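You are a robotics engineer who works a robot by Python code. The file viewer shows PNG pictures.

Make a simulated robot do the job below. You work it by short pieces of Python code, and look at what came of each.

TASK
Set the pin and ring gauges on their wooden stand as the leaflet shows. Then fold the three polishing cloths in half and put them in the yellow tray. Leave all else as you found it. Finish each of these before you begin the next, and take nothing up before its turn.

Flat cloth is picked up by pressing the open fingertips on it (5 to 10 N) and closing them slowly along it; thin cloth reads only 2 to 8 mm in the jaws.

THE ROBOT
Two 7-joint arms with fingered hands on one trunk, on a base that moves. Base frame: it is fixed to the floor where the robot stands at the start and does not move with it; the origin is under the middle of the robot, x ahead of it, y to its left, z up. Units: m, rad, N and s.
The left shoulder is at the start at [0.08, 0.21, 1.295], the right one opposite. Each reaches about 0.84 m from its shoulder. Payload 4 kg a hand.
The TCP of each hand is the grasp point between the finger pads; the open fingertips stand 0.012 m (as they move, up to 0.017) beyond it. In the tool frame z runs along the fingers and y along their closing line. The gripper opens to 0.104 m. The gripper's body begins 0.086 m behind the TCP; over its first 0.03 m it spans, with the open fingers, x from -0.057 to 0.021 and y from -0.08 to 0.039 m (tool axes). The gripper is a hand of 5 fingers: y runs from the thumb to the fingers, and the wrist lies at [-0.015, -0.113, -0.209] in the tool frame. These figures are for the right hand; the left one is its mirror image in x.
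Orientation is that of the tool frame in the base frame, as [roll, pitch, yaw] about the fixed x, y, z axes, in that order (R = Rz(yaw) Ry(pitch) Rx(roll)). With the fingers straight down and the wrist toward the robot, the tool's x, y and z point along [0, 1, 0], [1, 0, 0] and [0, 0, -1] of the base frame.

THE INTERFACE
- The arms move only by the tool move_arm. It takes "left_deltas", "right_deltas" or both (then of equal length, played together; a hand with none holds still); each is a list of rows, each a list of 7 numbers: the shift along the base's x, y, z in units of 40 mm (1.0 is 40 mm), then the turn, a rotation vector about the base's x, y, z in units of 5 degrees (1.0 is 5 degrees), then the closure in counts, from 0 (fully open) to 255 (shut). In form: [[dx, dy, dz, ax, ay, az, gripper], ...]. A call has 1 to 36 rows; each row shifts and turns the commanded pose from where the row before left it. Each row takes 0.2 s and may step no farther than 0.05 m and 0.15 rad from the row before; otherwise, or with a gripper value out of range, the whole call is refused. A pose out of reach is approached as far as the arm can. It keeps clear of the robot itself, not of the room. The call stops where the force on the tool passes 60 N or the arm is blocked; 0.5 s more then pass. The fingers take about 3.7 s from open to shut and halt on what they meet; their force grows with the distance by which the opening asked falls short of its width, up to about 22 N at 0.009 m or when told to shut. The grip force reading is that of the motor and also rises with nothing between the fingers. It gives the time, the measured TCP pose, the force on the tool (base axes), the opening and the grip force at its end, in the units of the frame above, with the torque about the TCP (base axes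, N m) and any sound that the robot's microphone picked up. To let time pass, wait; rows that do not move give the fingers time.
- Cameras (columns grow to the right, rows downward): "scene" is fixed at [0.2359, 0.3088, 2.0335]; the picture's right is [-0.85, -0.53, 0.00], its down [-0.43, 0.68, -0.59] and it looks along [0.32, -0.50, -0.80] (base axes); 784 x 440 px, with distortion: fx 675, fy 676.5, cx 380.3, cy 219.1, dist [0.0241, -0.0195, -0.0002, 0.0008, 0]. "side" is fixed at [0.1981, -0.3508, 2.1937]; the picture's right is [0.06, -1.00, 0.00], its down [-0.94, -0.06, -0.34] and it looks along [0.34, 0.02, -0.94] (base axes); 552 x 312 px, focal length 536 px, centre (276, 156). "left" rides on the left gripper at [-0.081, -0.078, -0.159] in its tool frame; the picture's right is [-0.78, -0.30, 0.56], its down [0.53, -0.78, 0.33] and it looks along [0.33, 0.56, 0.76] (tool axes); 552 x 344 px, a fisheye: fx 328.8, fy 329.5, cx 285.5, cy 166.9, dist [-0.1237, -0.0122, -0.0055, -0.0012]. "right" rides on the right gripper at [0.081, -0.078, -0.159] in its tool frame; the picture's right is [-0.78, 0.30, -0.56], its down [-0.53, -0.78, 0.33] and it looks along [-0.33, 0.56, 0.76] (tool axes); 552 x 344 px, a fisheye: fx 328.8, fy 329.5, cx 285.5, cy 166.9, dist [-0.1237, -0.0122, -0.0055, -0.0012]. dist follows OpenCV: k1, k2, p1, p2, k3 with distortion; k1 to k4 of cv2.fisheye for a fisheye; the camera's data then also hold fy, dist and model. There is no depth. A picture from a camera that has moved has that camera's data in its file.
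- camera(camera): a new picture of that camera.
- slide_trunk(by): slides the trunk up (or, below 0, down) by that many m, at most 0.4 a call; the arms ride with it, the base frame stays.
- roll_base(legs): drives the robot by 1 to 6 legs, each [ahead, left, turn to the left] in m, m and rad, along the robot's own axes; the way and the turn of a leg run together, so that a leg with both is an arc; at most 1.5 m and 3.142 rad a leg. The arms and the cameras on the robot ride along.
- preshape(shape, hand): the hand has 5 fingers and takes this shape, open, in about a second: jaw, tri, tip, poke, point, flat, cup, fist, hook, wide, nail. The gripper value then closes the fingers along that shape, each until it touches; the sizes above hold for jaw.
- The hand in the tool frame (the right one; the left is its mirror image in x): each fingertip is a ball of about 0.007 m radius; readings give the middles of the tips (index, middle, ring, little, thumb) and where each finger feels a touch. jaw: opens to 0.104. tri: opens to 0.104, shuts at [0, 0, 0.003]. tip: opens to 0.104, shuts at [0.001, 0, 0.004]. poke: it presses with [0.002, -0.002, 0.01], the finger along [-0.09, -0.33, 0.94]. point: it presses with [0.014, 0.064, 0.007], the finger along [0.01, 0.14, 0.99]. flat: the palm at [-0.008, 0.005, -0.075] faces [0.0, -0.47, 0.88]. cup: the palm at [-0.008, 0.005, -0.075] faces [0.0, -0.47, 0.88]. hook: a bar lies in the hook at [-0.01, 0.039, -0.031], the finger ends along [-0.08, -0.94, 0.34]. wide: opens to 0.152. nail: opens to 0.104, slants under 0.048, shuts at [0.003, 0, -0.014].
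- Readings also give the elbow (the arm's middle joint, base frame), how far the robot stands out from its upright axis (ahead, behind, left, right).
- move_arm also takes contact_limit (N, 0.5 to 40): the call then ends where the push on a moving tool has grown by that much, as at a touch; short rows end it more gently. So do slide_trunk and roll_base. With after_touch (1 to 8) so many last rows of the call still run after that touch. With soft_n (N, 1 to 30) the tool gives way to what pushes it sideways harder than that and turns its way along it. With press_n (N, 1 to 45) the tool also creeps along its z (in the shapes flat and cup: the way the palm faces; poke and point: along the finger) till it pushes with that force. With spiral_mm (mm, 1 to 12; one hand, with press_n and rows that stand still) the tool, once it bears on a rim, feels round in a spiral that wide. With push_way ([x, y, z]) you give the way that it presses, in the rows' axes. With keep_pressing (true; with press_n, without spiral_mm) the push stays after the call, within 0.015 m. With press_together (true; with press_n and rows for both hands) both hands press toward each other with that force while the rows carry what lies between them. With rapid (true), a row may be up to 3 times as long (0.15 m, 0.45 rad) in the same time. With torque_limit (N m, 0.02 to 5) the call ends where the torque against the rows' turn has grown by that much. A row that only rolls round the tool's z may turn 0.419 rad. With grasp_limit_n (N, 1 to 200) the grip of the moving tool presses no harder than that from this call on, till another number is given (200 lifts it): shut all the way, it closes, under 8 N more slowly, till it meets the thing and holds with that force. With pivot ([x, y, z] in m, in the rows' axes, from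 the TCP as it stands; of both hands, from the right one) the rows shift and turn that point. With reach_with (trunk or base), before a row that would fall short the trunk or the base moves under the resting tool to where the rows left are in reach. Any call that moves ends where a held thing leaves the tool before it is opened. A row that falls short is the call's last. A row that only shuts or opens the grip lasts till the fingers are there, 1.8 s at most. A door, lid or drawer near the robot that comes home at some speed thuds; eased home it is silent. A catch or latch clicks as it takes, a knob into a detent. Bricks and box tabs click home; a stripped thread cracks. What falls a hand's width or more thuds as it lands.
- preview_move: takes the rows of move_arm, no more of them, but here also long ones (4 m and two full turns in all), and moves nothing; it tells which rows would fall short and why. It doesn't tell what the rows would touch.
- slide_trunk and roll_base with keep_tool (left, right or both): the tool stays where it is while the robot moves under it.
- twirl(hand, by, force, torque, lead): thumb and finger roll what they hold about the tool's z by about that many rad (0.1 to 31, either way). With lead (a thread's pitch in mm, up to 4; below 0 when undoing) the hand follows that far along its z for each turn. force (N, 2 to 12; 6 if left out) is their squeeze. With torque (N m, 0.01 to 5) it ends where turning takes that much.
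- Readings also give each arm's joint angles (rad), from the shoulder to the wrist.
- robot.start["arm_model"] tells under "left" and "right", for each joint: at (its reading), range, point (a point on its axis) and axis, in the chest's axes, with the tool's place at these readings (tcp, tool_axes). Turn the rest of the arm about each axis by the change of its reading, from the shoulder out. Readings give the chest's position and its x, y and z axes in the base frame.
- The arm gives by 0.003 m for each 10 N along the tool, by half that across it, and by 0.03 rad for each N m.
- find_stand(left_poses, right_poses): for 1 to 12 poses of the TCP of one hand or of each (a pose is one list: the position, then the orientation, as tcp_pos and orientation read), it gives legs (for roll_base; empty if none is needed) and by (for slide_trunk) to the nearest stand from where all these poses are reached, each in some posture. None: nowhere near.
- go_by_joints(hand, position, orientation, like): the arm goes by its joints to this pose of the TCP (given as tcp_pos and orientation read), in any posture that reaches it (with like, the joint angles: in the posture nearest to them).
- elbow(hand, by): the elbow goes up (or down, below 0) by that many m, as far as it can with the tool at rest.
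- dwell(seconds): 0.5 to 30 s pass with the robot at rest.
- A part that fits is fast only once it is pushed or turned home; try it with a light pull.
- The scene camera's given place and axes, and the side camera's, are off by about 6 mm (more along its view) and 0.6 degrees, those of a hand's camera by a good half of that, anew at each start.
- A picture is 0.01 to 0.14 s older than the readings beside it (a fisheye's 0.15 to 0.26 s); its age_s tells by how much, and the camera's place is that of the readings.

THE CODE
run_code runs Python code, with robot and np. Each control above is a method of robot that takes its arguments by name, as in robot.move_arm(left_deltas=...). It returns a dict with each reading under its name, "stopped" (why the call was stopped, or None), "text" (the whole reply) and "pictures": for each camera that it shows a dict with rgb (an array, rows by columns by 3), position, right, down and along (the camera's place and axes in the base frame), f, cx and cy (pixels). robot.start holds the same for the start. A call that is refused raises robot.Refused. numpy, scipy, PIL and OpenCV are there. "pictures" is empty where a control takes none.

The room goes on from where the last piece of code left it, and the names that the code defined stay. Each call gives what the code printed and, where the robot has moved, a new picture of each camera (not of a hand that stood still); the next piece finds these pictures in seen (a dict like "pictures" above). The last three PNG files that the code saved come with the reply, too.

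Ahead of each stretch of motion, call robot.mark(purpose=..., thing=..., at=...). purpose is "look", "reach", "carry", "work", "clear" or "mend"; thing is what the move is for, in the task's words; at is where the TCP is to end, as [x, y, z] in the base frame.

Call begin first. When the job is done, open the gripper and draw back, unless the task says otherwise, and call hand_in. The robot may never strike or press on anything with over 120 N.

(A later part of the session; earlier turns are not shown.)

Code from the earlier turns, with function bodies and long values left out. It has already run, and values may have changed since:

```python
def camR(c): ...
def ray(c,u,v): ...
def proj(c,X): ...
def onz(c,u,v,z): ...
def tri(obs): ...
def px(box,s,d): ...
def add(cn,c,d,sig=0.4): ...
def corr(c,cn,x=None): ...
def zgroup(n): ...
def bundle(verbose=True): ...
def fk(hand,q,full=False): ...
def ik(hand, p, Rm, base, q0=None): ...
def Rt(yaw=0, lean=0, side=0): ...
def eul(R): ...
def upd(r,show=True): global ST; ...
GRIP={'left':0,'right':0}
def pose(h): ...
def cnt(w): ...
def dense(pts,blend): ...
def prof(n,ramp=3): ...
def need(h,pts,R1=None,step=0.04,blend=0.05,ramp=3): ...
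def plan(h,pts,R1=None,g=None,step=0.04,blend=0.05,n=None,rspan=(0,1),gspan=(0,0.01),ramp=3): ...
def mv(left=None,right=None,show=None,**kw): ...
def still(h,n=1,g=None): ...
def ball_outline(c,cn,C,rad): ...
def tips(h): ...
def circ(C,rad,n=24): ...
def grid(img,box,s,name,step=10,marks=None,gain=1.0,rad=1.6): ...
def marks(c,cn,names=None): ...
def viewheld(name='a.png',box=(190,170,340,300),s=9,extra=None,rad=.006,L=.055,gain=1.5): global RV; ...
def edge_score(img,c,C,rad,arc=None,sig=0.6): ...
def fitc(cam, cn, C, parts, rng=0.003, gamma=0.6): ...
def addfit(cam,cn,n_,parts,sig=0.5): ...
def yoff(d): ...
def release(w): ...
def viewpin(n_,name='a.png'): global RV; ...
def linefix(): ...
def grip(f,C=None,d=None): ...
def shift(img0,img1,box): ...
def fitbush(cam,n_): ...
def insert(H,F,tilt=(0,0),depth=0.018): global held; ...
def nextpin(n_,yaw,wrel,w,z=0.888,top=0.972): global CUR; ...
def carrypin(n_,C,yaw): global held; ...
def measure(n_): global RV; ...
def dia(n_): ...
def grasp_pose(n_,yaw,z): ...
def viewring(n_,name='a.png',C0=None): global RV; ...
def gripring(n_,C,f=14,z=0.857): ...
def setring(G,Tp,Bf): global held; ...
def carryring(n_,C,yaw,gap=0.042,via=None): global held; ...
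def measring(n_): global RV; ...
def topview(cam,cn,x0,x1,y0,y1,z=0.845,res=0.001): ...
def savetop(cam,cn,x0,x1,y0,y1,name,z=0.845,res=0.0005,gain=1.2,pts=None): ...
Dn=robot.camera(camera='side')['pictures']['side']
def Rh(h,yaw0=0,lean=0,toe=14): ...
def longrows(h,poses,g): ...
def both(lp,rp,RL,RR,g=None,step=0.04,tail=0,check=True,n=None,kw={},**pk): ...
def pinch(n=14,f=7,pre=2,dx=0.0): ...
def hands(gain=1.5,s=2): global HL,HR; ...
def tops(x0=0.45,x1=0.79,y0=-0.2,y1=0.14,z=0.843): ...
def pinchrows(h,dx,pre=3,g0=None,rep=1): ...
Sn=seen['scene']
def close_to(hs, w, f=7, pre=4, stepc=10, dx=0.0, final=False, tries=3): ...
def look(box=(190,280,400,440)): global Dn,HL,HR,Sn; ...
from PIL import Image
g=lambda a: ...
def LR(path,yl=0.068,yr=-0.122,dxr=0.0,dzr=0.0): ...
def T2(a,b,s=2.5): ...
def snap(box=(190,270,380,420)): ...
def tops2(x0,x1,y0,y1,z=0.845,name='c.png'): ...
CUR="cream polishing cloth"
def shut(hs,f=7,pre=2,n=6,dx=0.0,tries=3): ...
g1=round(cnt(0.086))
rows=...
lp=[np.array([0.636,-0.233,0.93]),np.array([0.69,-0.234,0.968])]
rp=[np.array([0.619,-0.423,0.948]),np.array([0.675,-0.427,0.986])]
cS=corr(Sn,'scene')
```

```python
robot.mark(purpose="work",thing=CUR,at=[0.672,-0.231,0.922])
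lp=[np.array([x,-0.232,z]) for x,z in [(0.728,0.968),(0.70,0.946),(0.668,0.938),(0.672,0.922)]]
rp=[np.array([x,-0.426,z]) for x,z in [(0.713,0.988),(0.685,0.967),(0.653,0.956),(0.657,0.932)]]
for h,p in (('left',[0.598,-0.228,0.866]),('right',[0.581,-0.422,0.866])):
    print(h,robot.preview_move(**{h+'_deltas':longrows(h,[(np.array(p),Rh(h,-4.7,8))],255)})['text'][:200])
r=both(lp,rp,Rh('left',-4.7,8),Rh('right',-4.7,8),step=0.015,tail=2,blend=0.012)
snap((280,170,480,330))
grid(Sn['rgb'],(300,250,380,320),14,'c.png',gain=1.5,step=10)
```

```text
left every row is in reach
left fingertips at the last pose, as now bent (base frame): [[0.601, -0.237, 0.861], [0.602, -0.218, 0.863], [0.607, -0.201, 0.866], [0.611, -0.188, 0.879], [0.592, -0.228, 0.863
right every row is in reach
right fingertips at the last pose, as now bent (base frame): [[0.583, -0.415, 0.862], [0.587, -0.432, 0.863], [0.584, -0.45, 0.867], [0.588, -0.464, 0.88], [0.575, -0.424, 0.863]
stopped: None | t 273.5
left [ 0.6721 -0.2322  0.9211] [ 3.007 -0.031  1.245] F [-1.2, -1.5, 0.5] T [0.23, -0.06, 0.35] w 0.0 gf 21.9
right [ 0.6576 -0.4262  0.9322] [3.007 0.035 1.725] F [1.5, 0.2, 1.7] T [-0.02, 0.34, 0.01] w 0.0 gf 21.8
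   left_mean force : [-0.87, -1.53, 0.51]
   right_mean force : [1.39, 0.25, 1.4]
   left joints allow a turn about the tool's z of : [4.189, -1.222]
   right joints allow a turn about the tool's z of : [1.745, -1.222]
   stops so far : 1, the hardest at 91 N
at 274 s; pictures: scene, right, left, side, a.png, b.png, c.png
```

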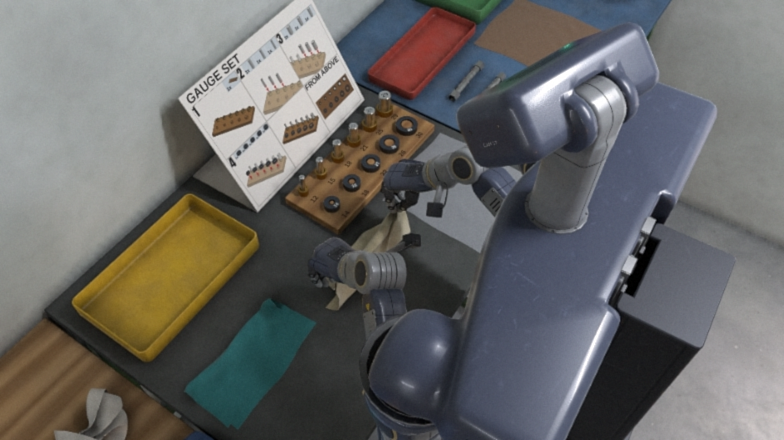

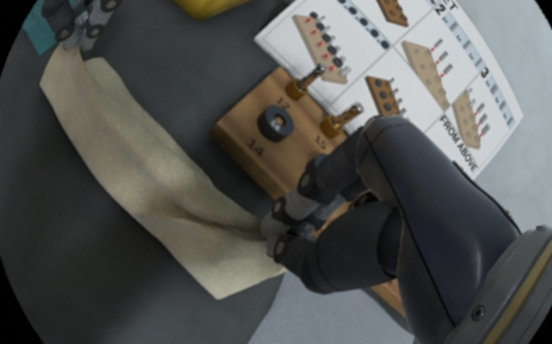

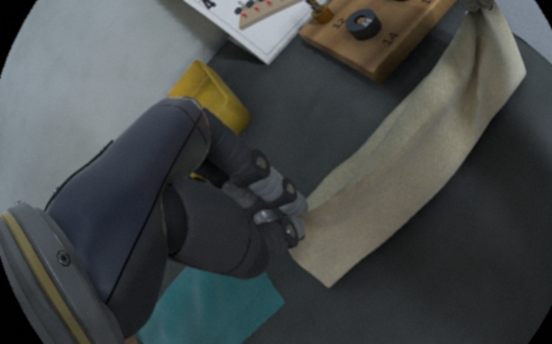

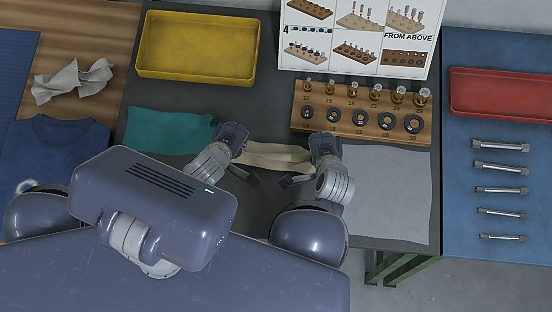

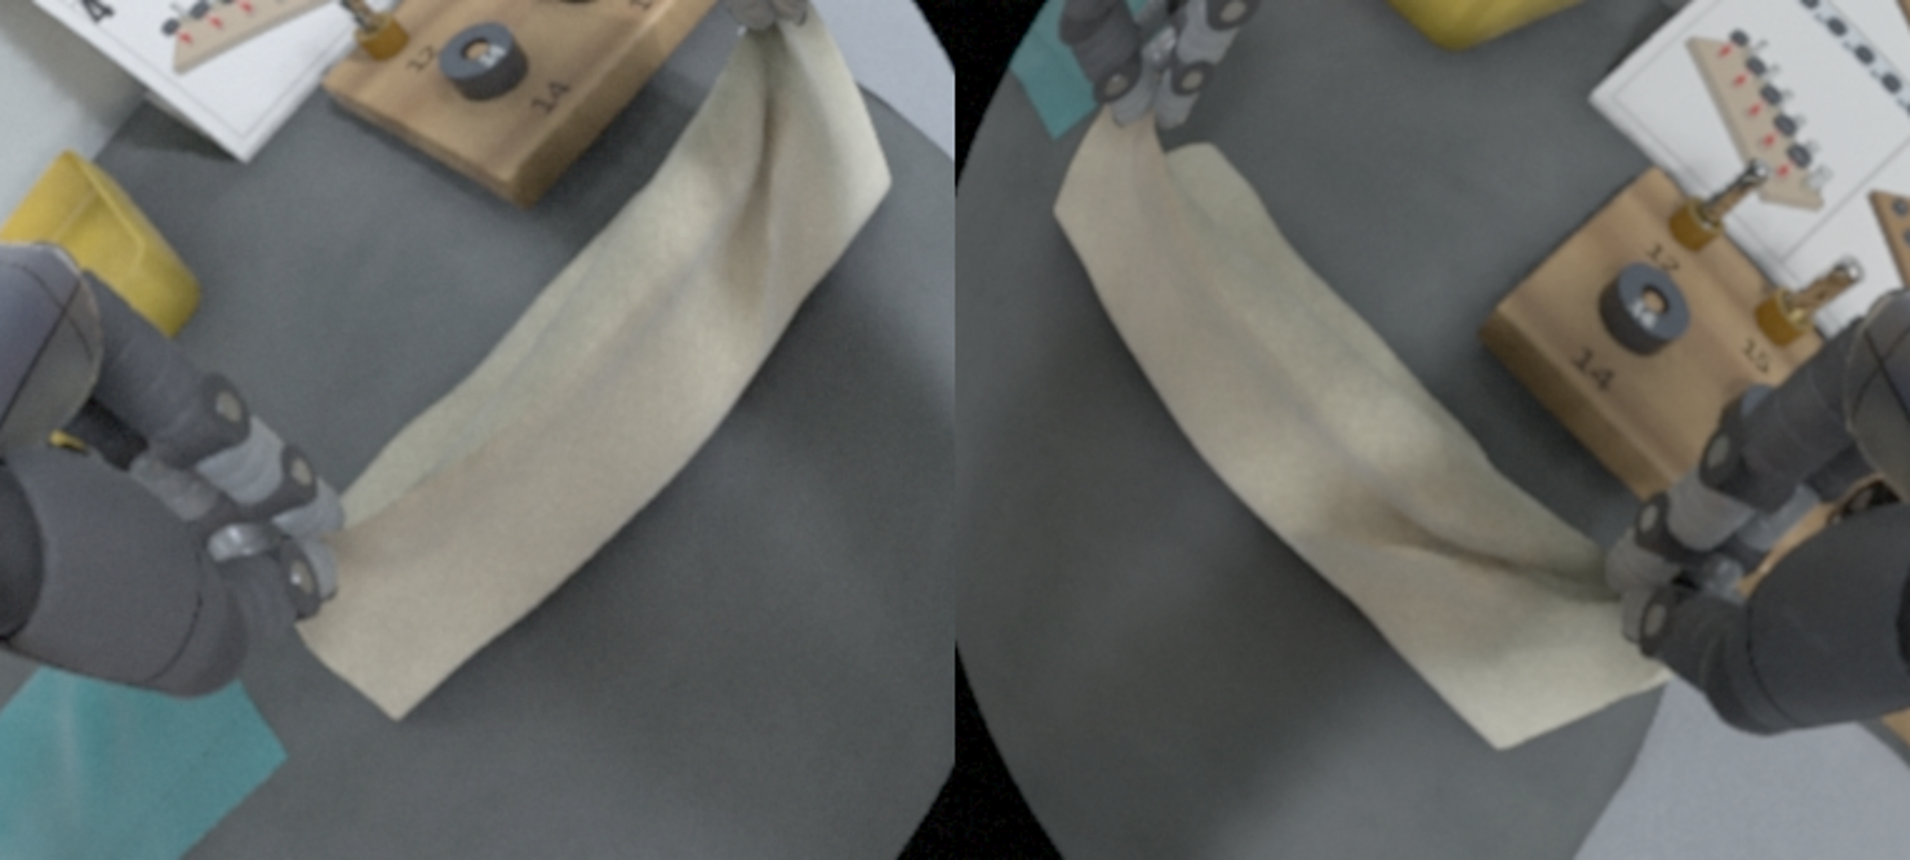

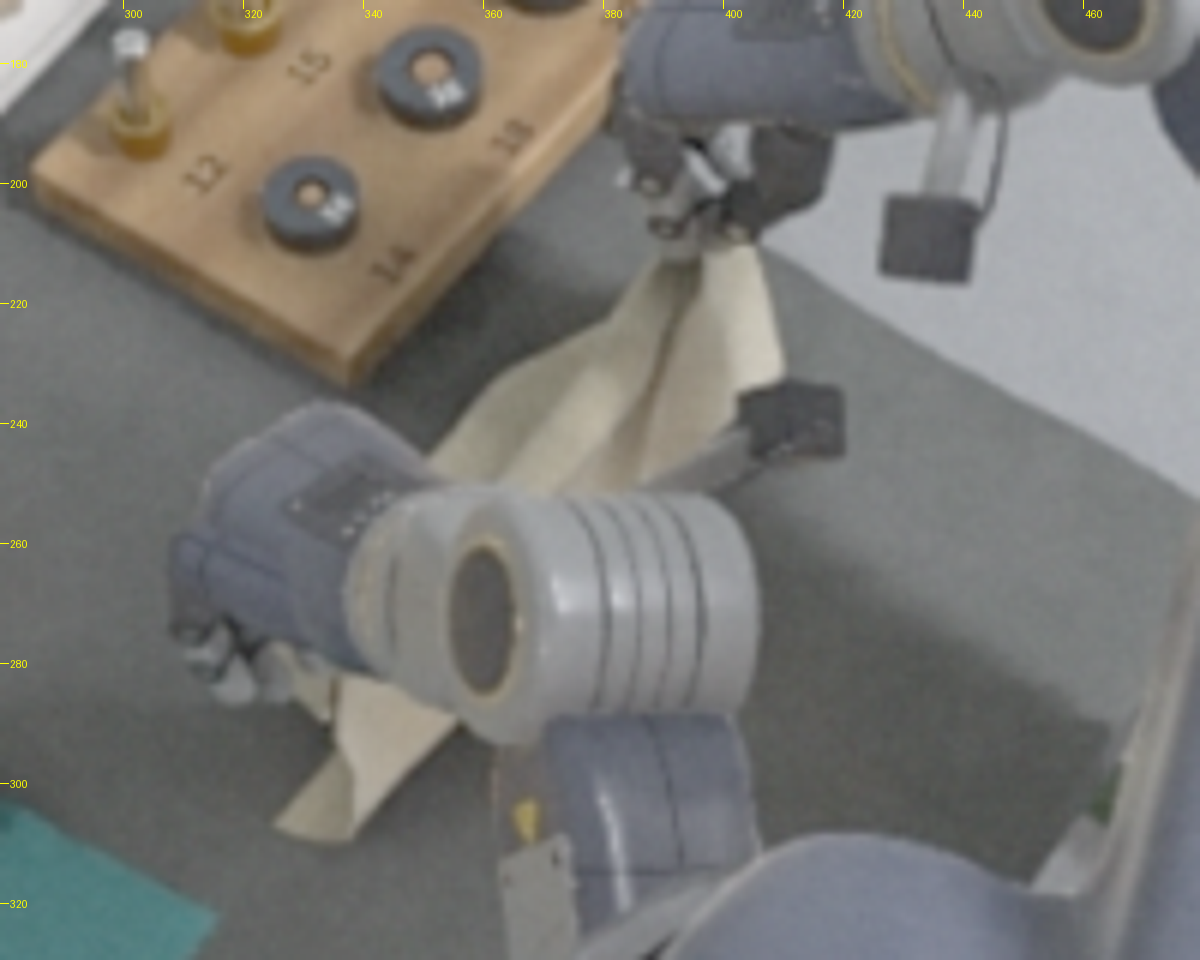

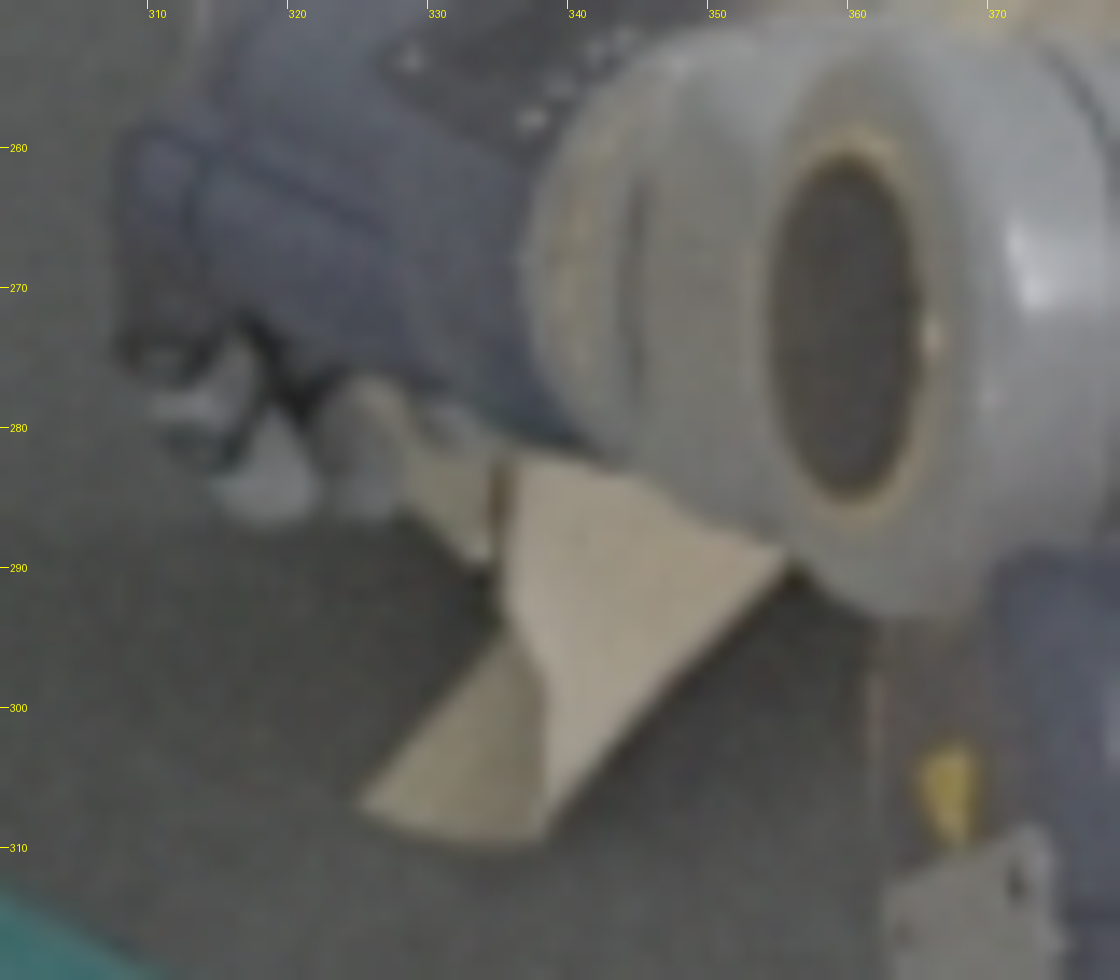

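```python
cS=corr(Sn,'scene'); cD=corr(Dn,'side'); cL=corr(HL,'left'); cR=corr(HR,'right')
print('NL',onz(cS,325.3,306.7,0.843))
for z in (0.843,0.86,0.88): print(z,'S',onz(cS,333.5,289.7,z),onz(cS,324,277,z),'R',onz(cR,102,57.5,z),onz(cR,85,61,z))
print(tri([(cS,324,277),(cR,102,57.5)]),tri([(cS,333.5,289.7),(cR,85,61)]))
print(T2((398+425,720),(1056-955,210)),T2((890+425,183),(1500-955,748)))
grid(HR['rgb'],(20,0,200,170),7,'a.png',gain=1.5,step=10)
grid(Dn['rgb'],(215,120,345,190),10,'b.png',gain=1.5,step=10)
grid(HL['rgb'],(280,0,552,300),4,'c.png',gain=1.2,step=20)
```

```text
NL [ 0.6813 -0.1977  0.843 ]
0.843 S [ 0.6894 -0.2387  0.843 ] [ 0.723  -0.2533  0.843 ] R [ 0.7353 -0.2178  0.843 ] [ 0.7167 -0.2083  0.843 ]
0.86 S [ 0.6829 -0.2309  0.86  ] [ 0.716  -0.2454  0.86  ] R [ 0.7218 -0.2276  0.86  ] [ 0.7045 -0.2187  0.86  ]
0.88 S [ 0.6753 -0.2218  0.88  ] [ 0.7079 -0.236   0.88  ] R [ 0.7058 -0.239   0.88  ] [ 0.6901 -0.231   0.88  ]
(array([ 0.7088, -0.2372,  0.8769]), array([0.2 , 0.43])) (array([ 0.6851, -0.2278,  0.8747]), array([3.81, 8.5 ]))
(array([ 0.6522, -0.2024,  0.8556]), array([1.1 , 0.93])) (array([ 0.6265, -0.4398,  0.8527]), array([0.62, 0.67]))
at 274 s; pictures: a.png, b.png, c.png
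```

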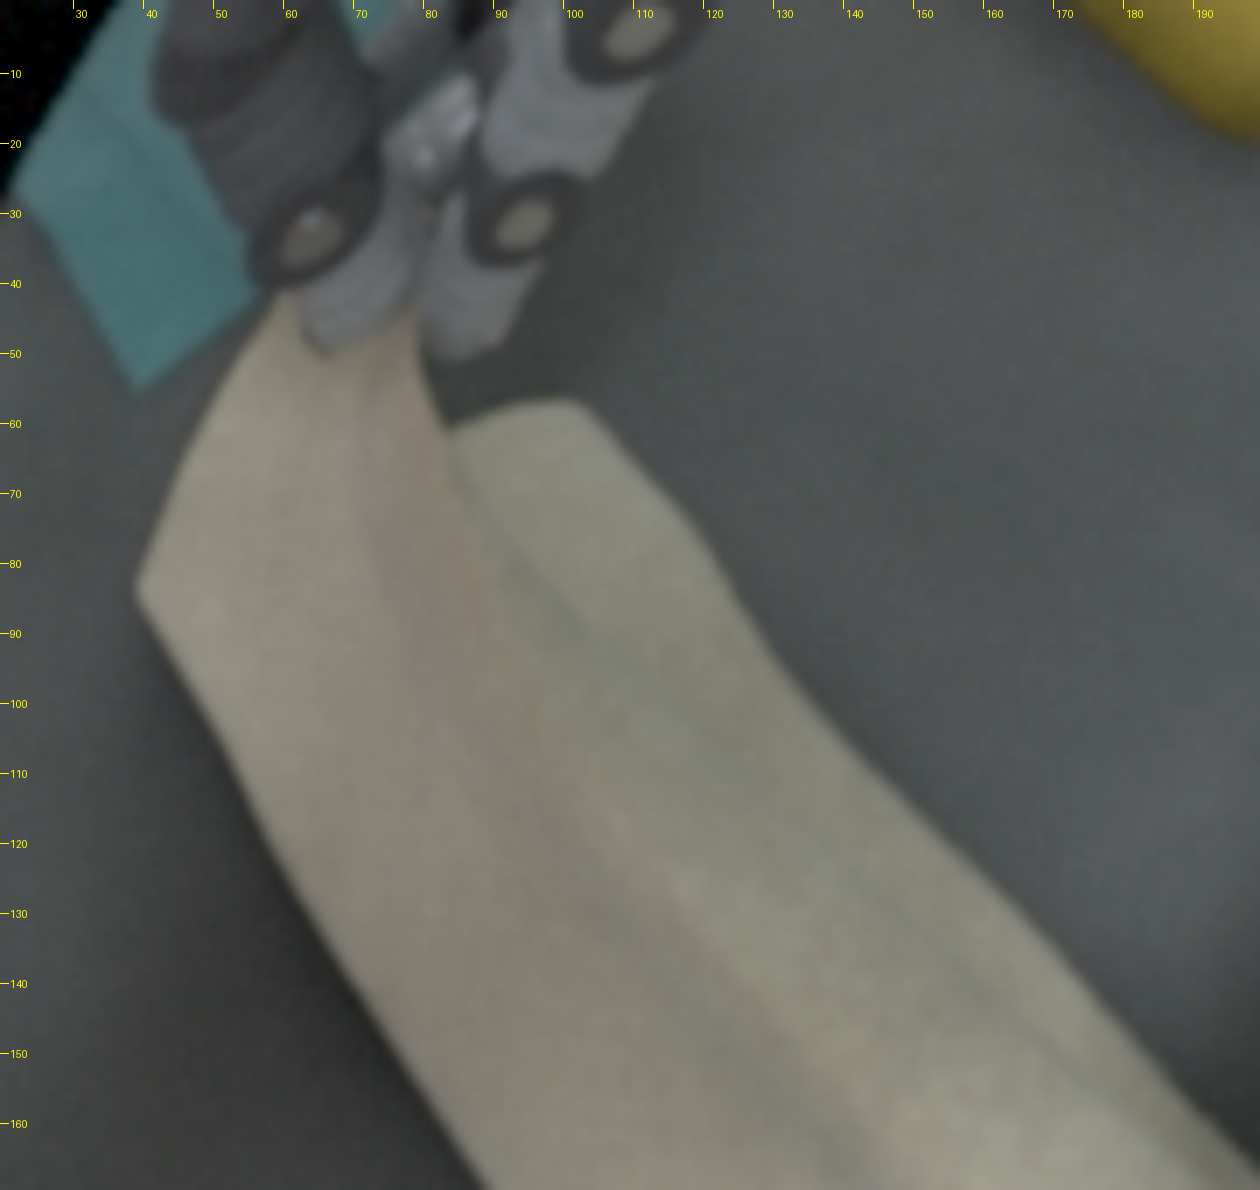

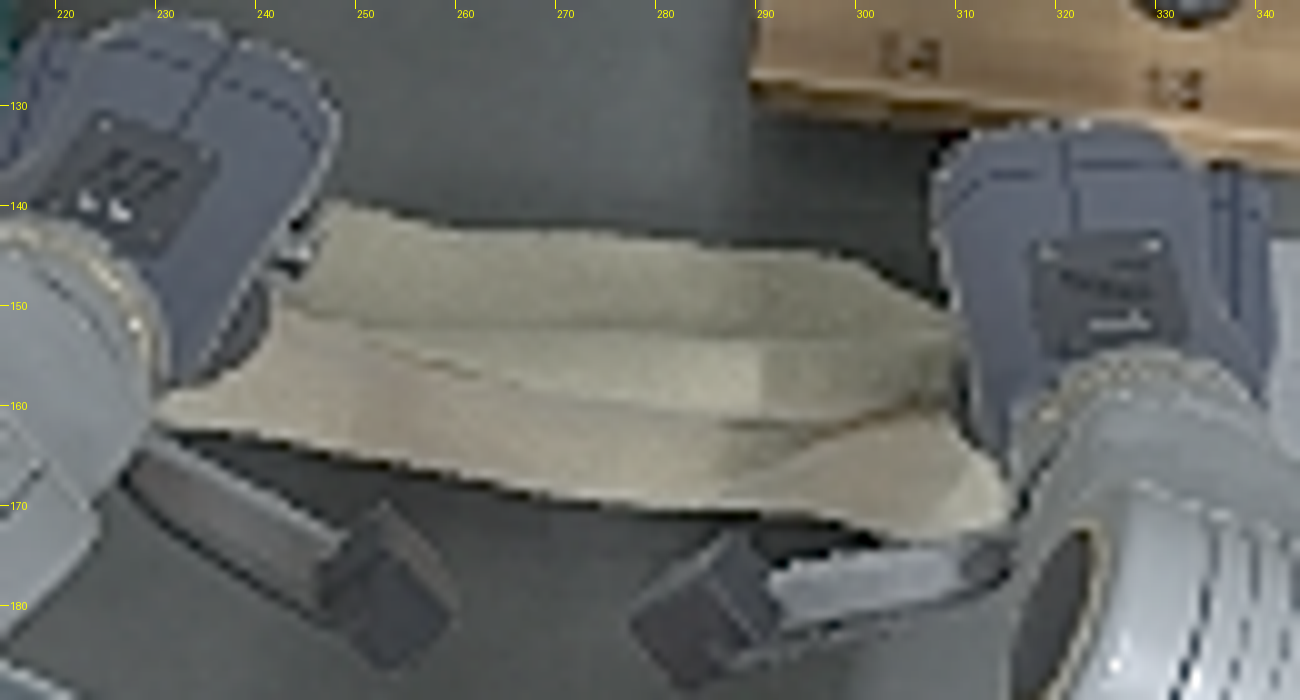

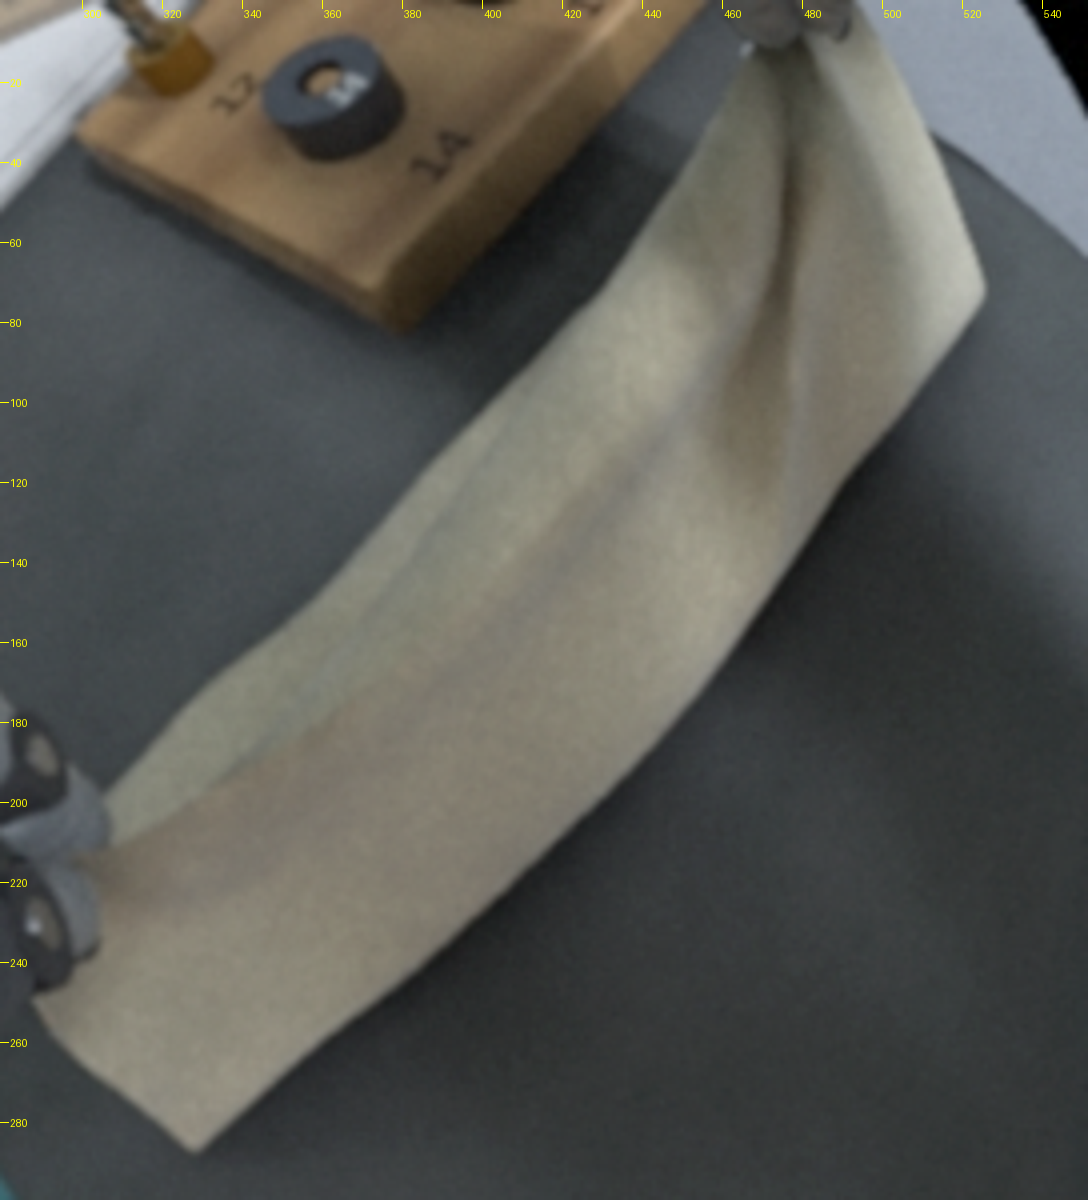

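```python
robot.mark(purpose="work",thing=CUR,at=[0.675,-0.231,0.955])
lp=[np.array([x,-0.231,z]) for x,z in [(0.690,0.975),(0.692,0.975),(0.676,0.957)]]
rp=[np.array([x,-0.424,z]) for x,z in [(0.664,0.938),(0.665,0.937),(0.662,0.932)]]
r=both(lp,rp,None,None,step=0.014,tail=2,blend=0.004)
snap((280,170,480,330))
grid(Sn['rgb'],(300,250,380,320),14,'c.png',gain=1.5,step=10)
```

```text
stopped: None | t 276.0
left [ 0.6761 -0.2309  0.9574] [ 3.004 -0.038  1.246] F [1.5, -1.2, 1.2] T [0.24, 0.33, -0.06] w 0.0 gf 22.2
right [ 0.6614 -0.4234  0.9317] [3.007 0.035 1.725] F [0.5, 0.3, 1.4] T [0.13, 0.22, -0.04] w 0.0 gf 22.1
   left_mean force : [1.47, -1.28, 1.27]
   right_mean force : [0.52, 0.44, 1.1]
   left joints allow a turn about the tool's z of : [4.189, -1.047]
   right joints allow a turn about the tool's z of : [1.745, -1.222]
   stops so far : 1, the hardest at 91 N
at 276 s; pictures: scene, right, left, side, a.png, b.png, c.png
```

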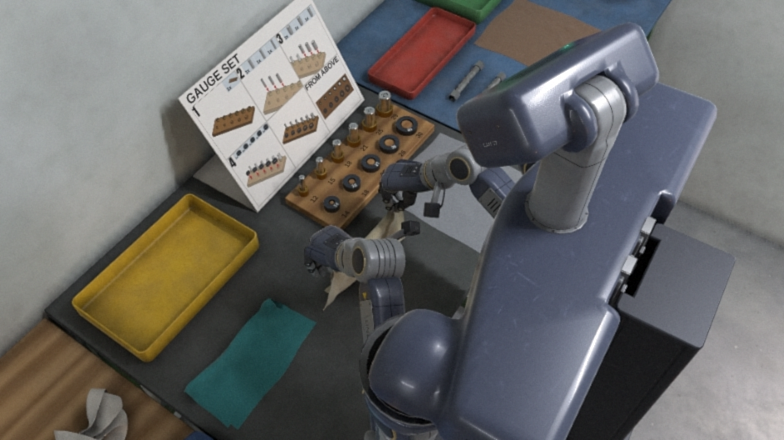

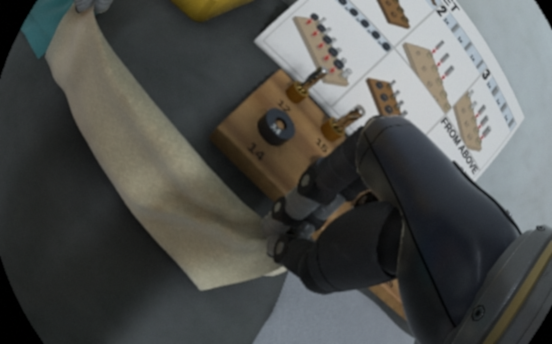

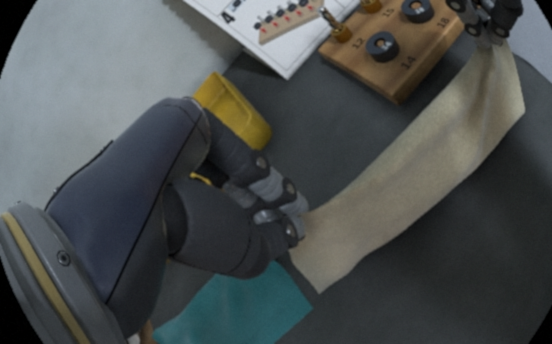

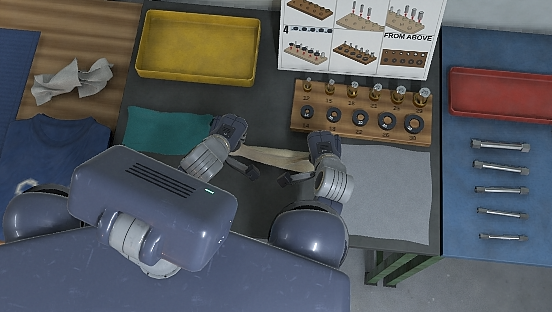

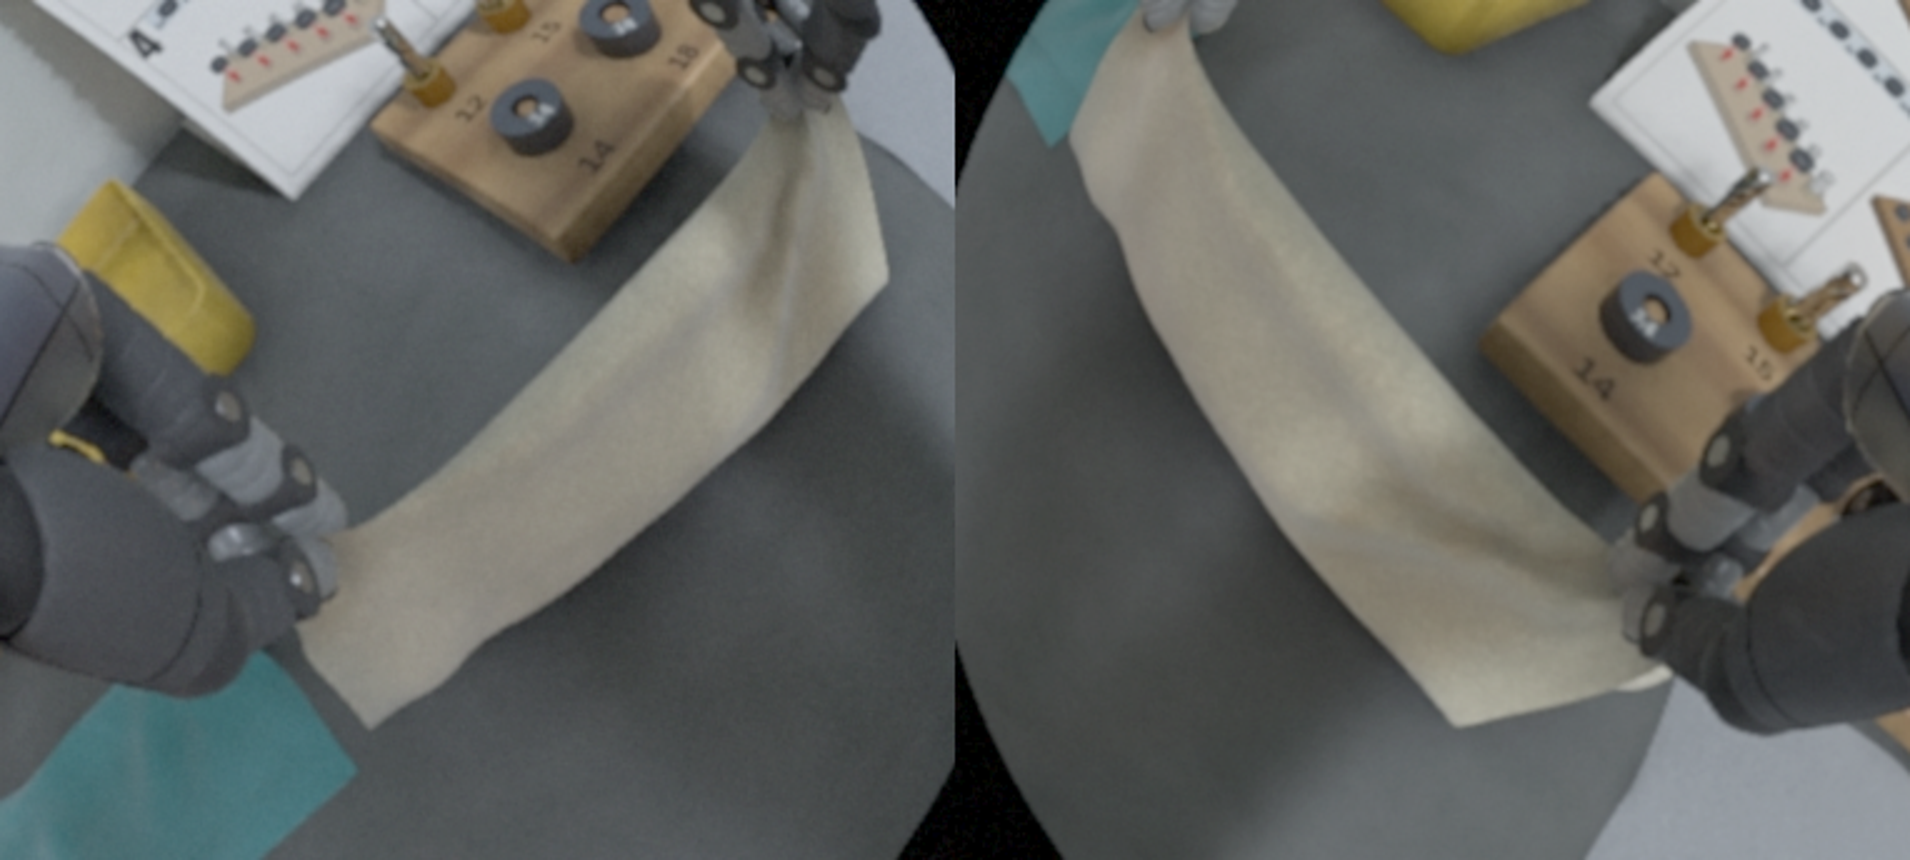

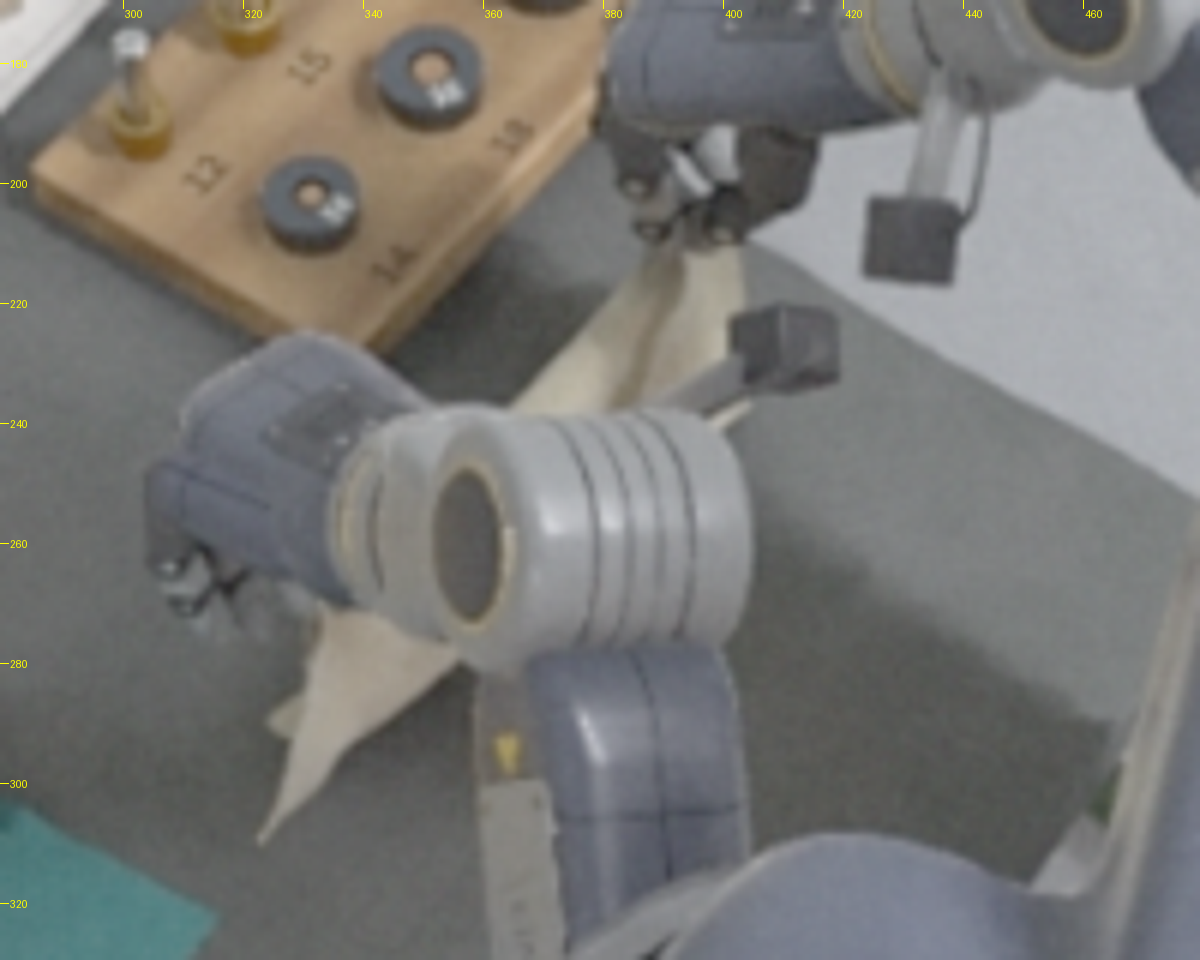

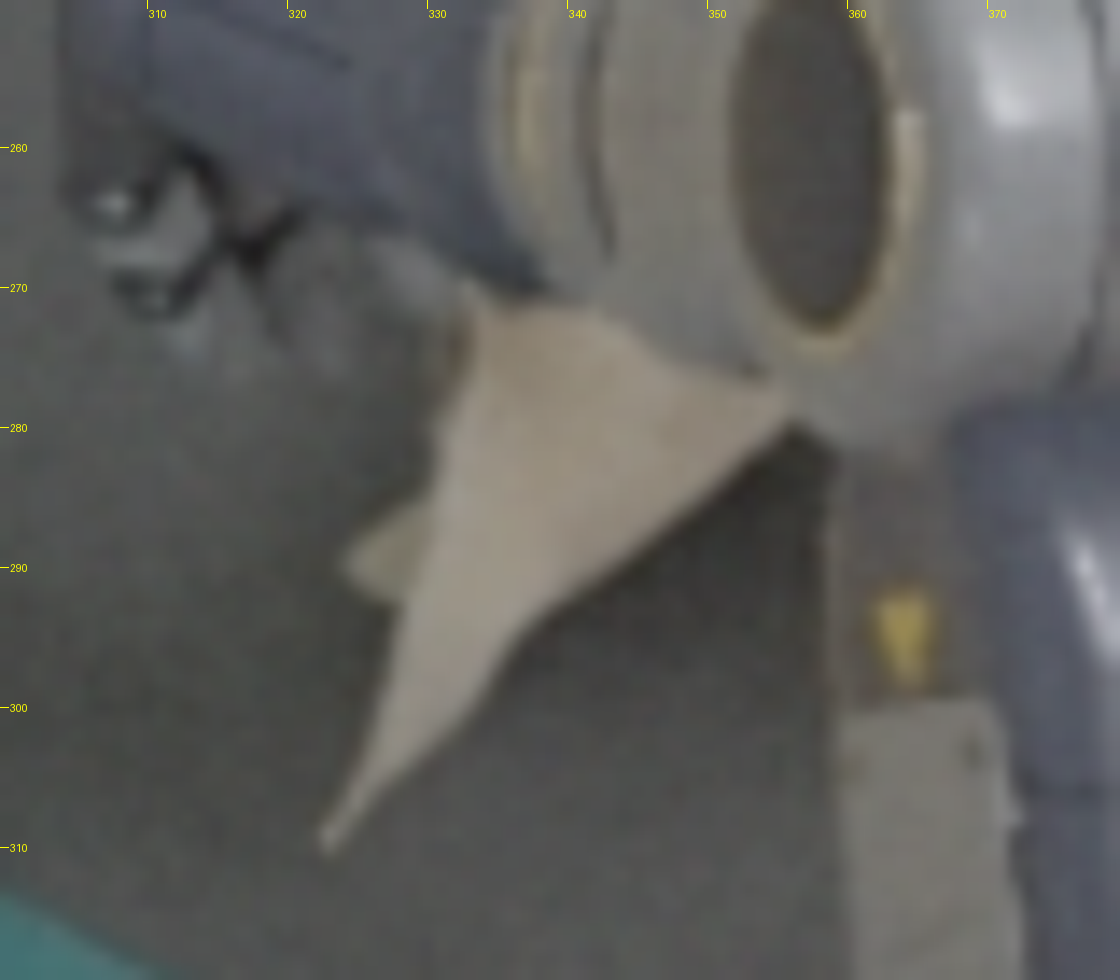

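```python
look()
cS=corr(Sn,'scene')
print(pose('left')[0],pose('right')[0],GRIP)
print('NL',onz(cS,322.7,310.3,0.843),T2((372+425,728),(1071-955,140)))
for z in (0.843,0.86,0.88): print(z,onz(cS,324,290,z))
print('bendR',T2((888+425,277),(1458-955,726)))
snap((280,170,480,330)); tops2(0.55,0.8,-0.5,-0.16,z=0.845)
```

```text
[ 0.6761 -0.2309  0.9574] [ 0.6614 -0.4234  0.9317] {'left': 255.0, 'right': 255.0}
NL [ 0.6811 -0.1883  0.843 ] (array([ 0.6726, -0.1827,  0.8679]), array([0.05, 0.03]))
0.843 [ 0.7054 -0.2279  0.843 ]
0.86 [ 0.6987 -0.2203  0.86  ]
0.88 [ 0.6909 -0.2114  0.88  ]
bendR (array([ 0.6279, -0.4211,  0.8541]), array([0.52, 0.65]))
at 276 s; pictures: a.png, b.png, c.png
```

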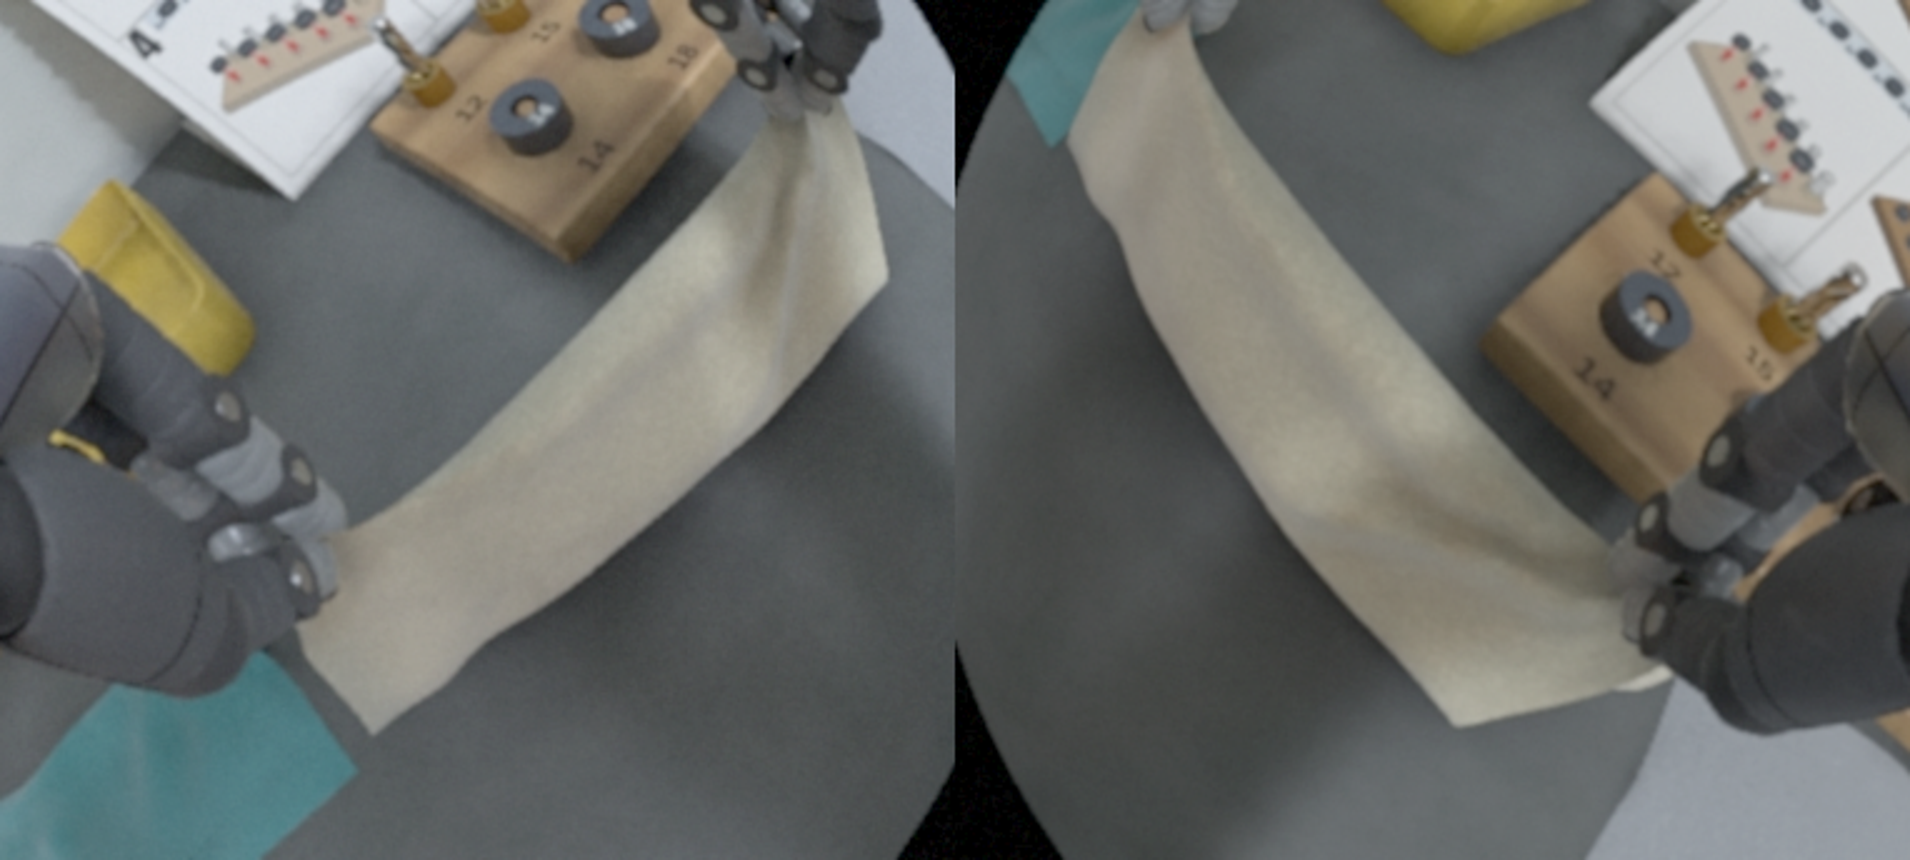

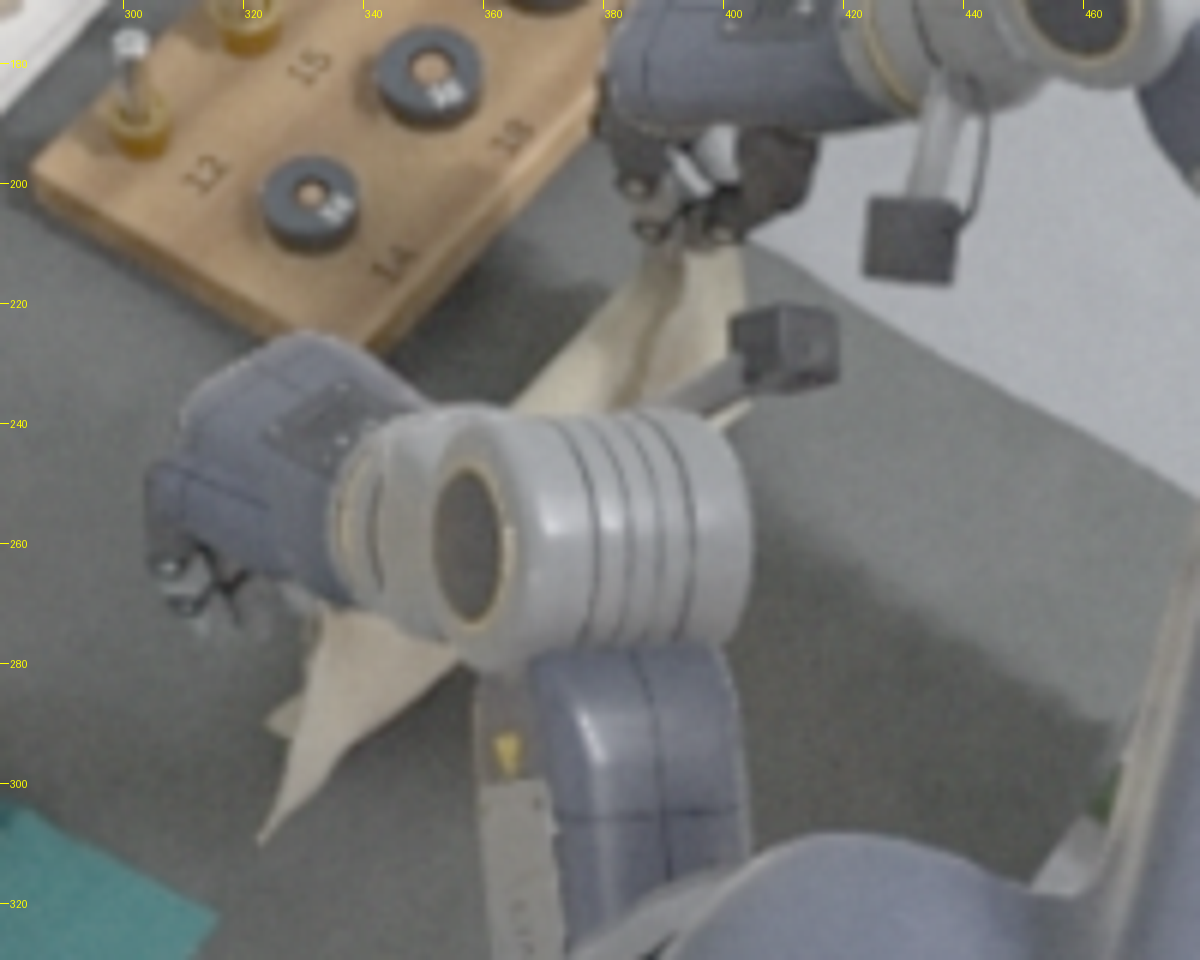

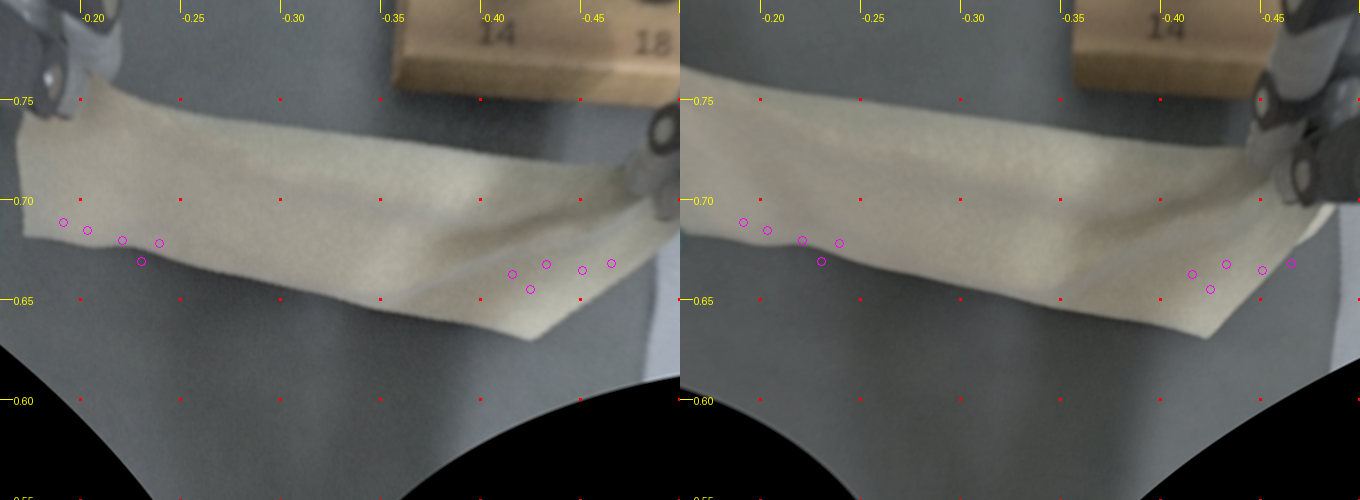

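```python
robot.mark(purpose="work",thing=CUR,at=[0.572,-0.213,0.866])
lp=[np.array(p) for p in [(0.664,-0.226,0.938),(0.615,-0.217,0.898),(0.572,-0.213,0.866)]]
rp=[np.array(p) for p in [(0.660,-0.419,0.918),(0.628,-0.411,0.892),(0.594,-0.408,0.866)]]
r=both(lp,rp,Rh('left',-4.7,4),Rh('right',-4.7,4),step=0.014,tail=3,blend=0.015)
snap((300,200,480,350)); tops2(0.50,0.78,-0.5,-0.16,z=0.845)
```

```text
stopped: None | t 279.5
left [ 0.5713 -0.2125  0.8665] [ 3.068 -0.017  1.244] F [0.6, -2.3, 1.2] T [0.31, -0.03, 0.25] w 0.0 gf 22.4
right [ 0.5937 -0.4083  0.8661] [3.067 0.01  1.736] F [0.9, 1.0, 1.2] T [0.06, 0.23, 0.02] w 0.0 gf 21.9
   left_mean force : [0.63, -2.28, 1.23]
   right_mean force : [1.01, 0.85, 1.04]
   left joints allow a turn about the tool's z of : [4.712, -1.047]
   right joints allow a turn about the tool's z of : [0.349, -1.396]
   stops so far : 1, the hardest at 91 N
at 280 s; pictures: scene, right, left, side, a.png, b.png, c.png
```

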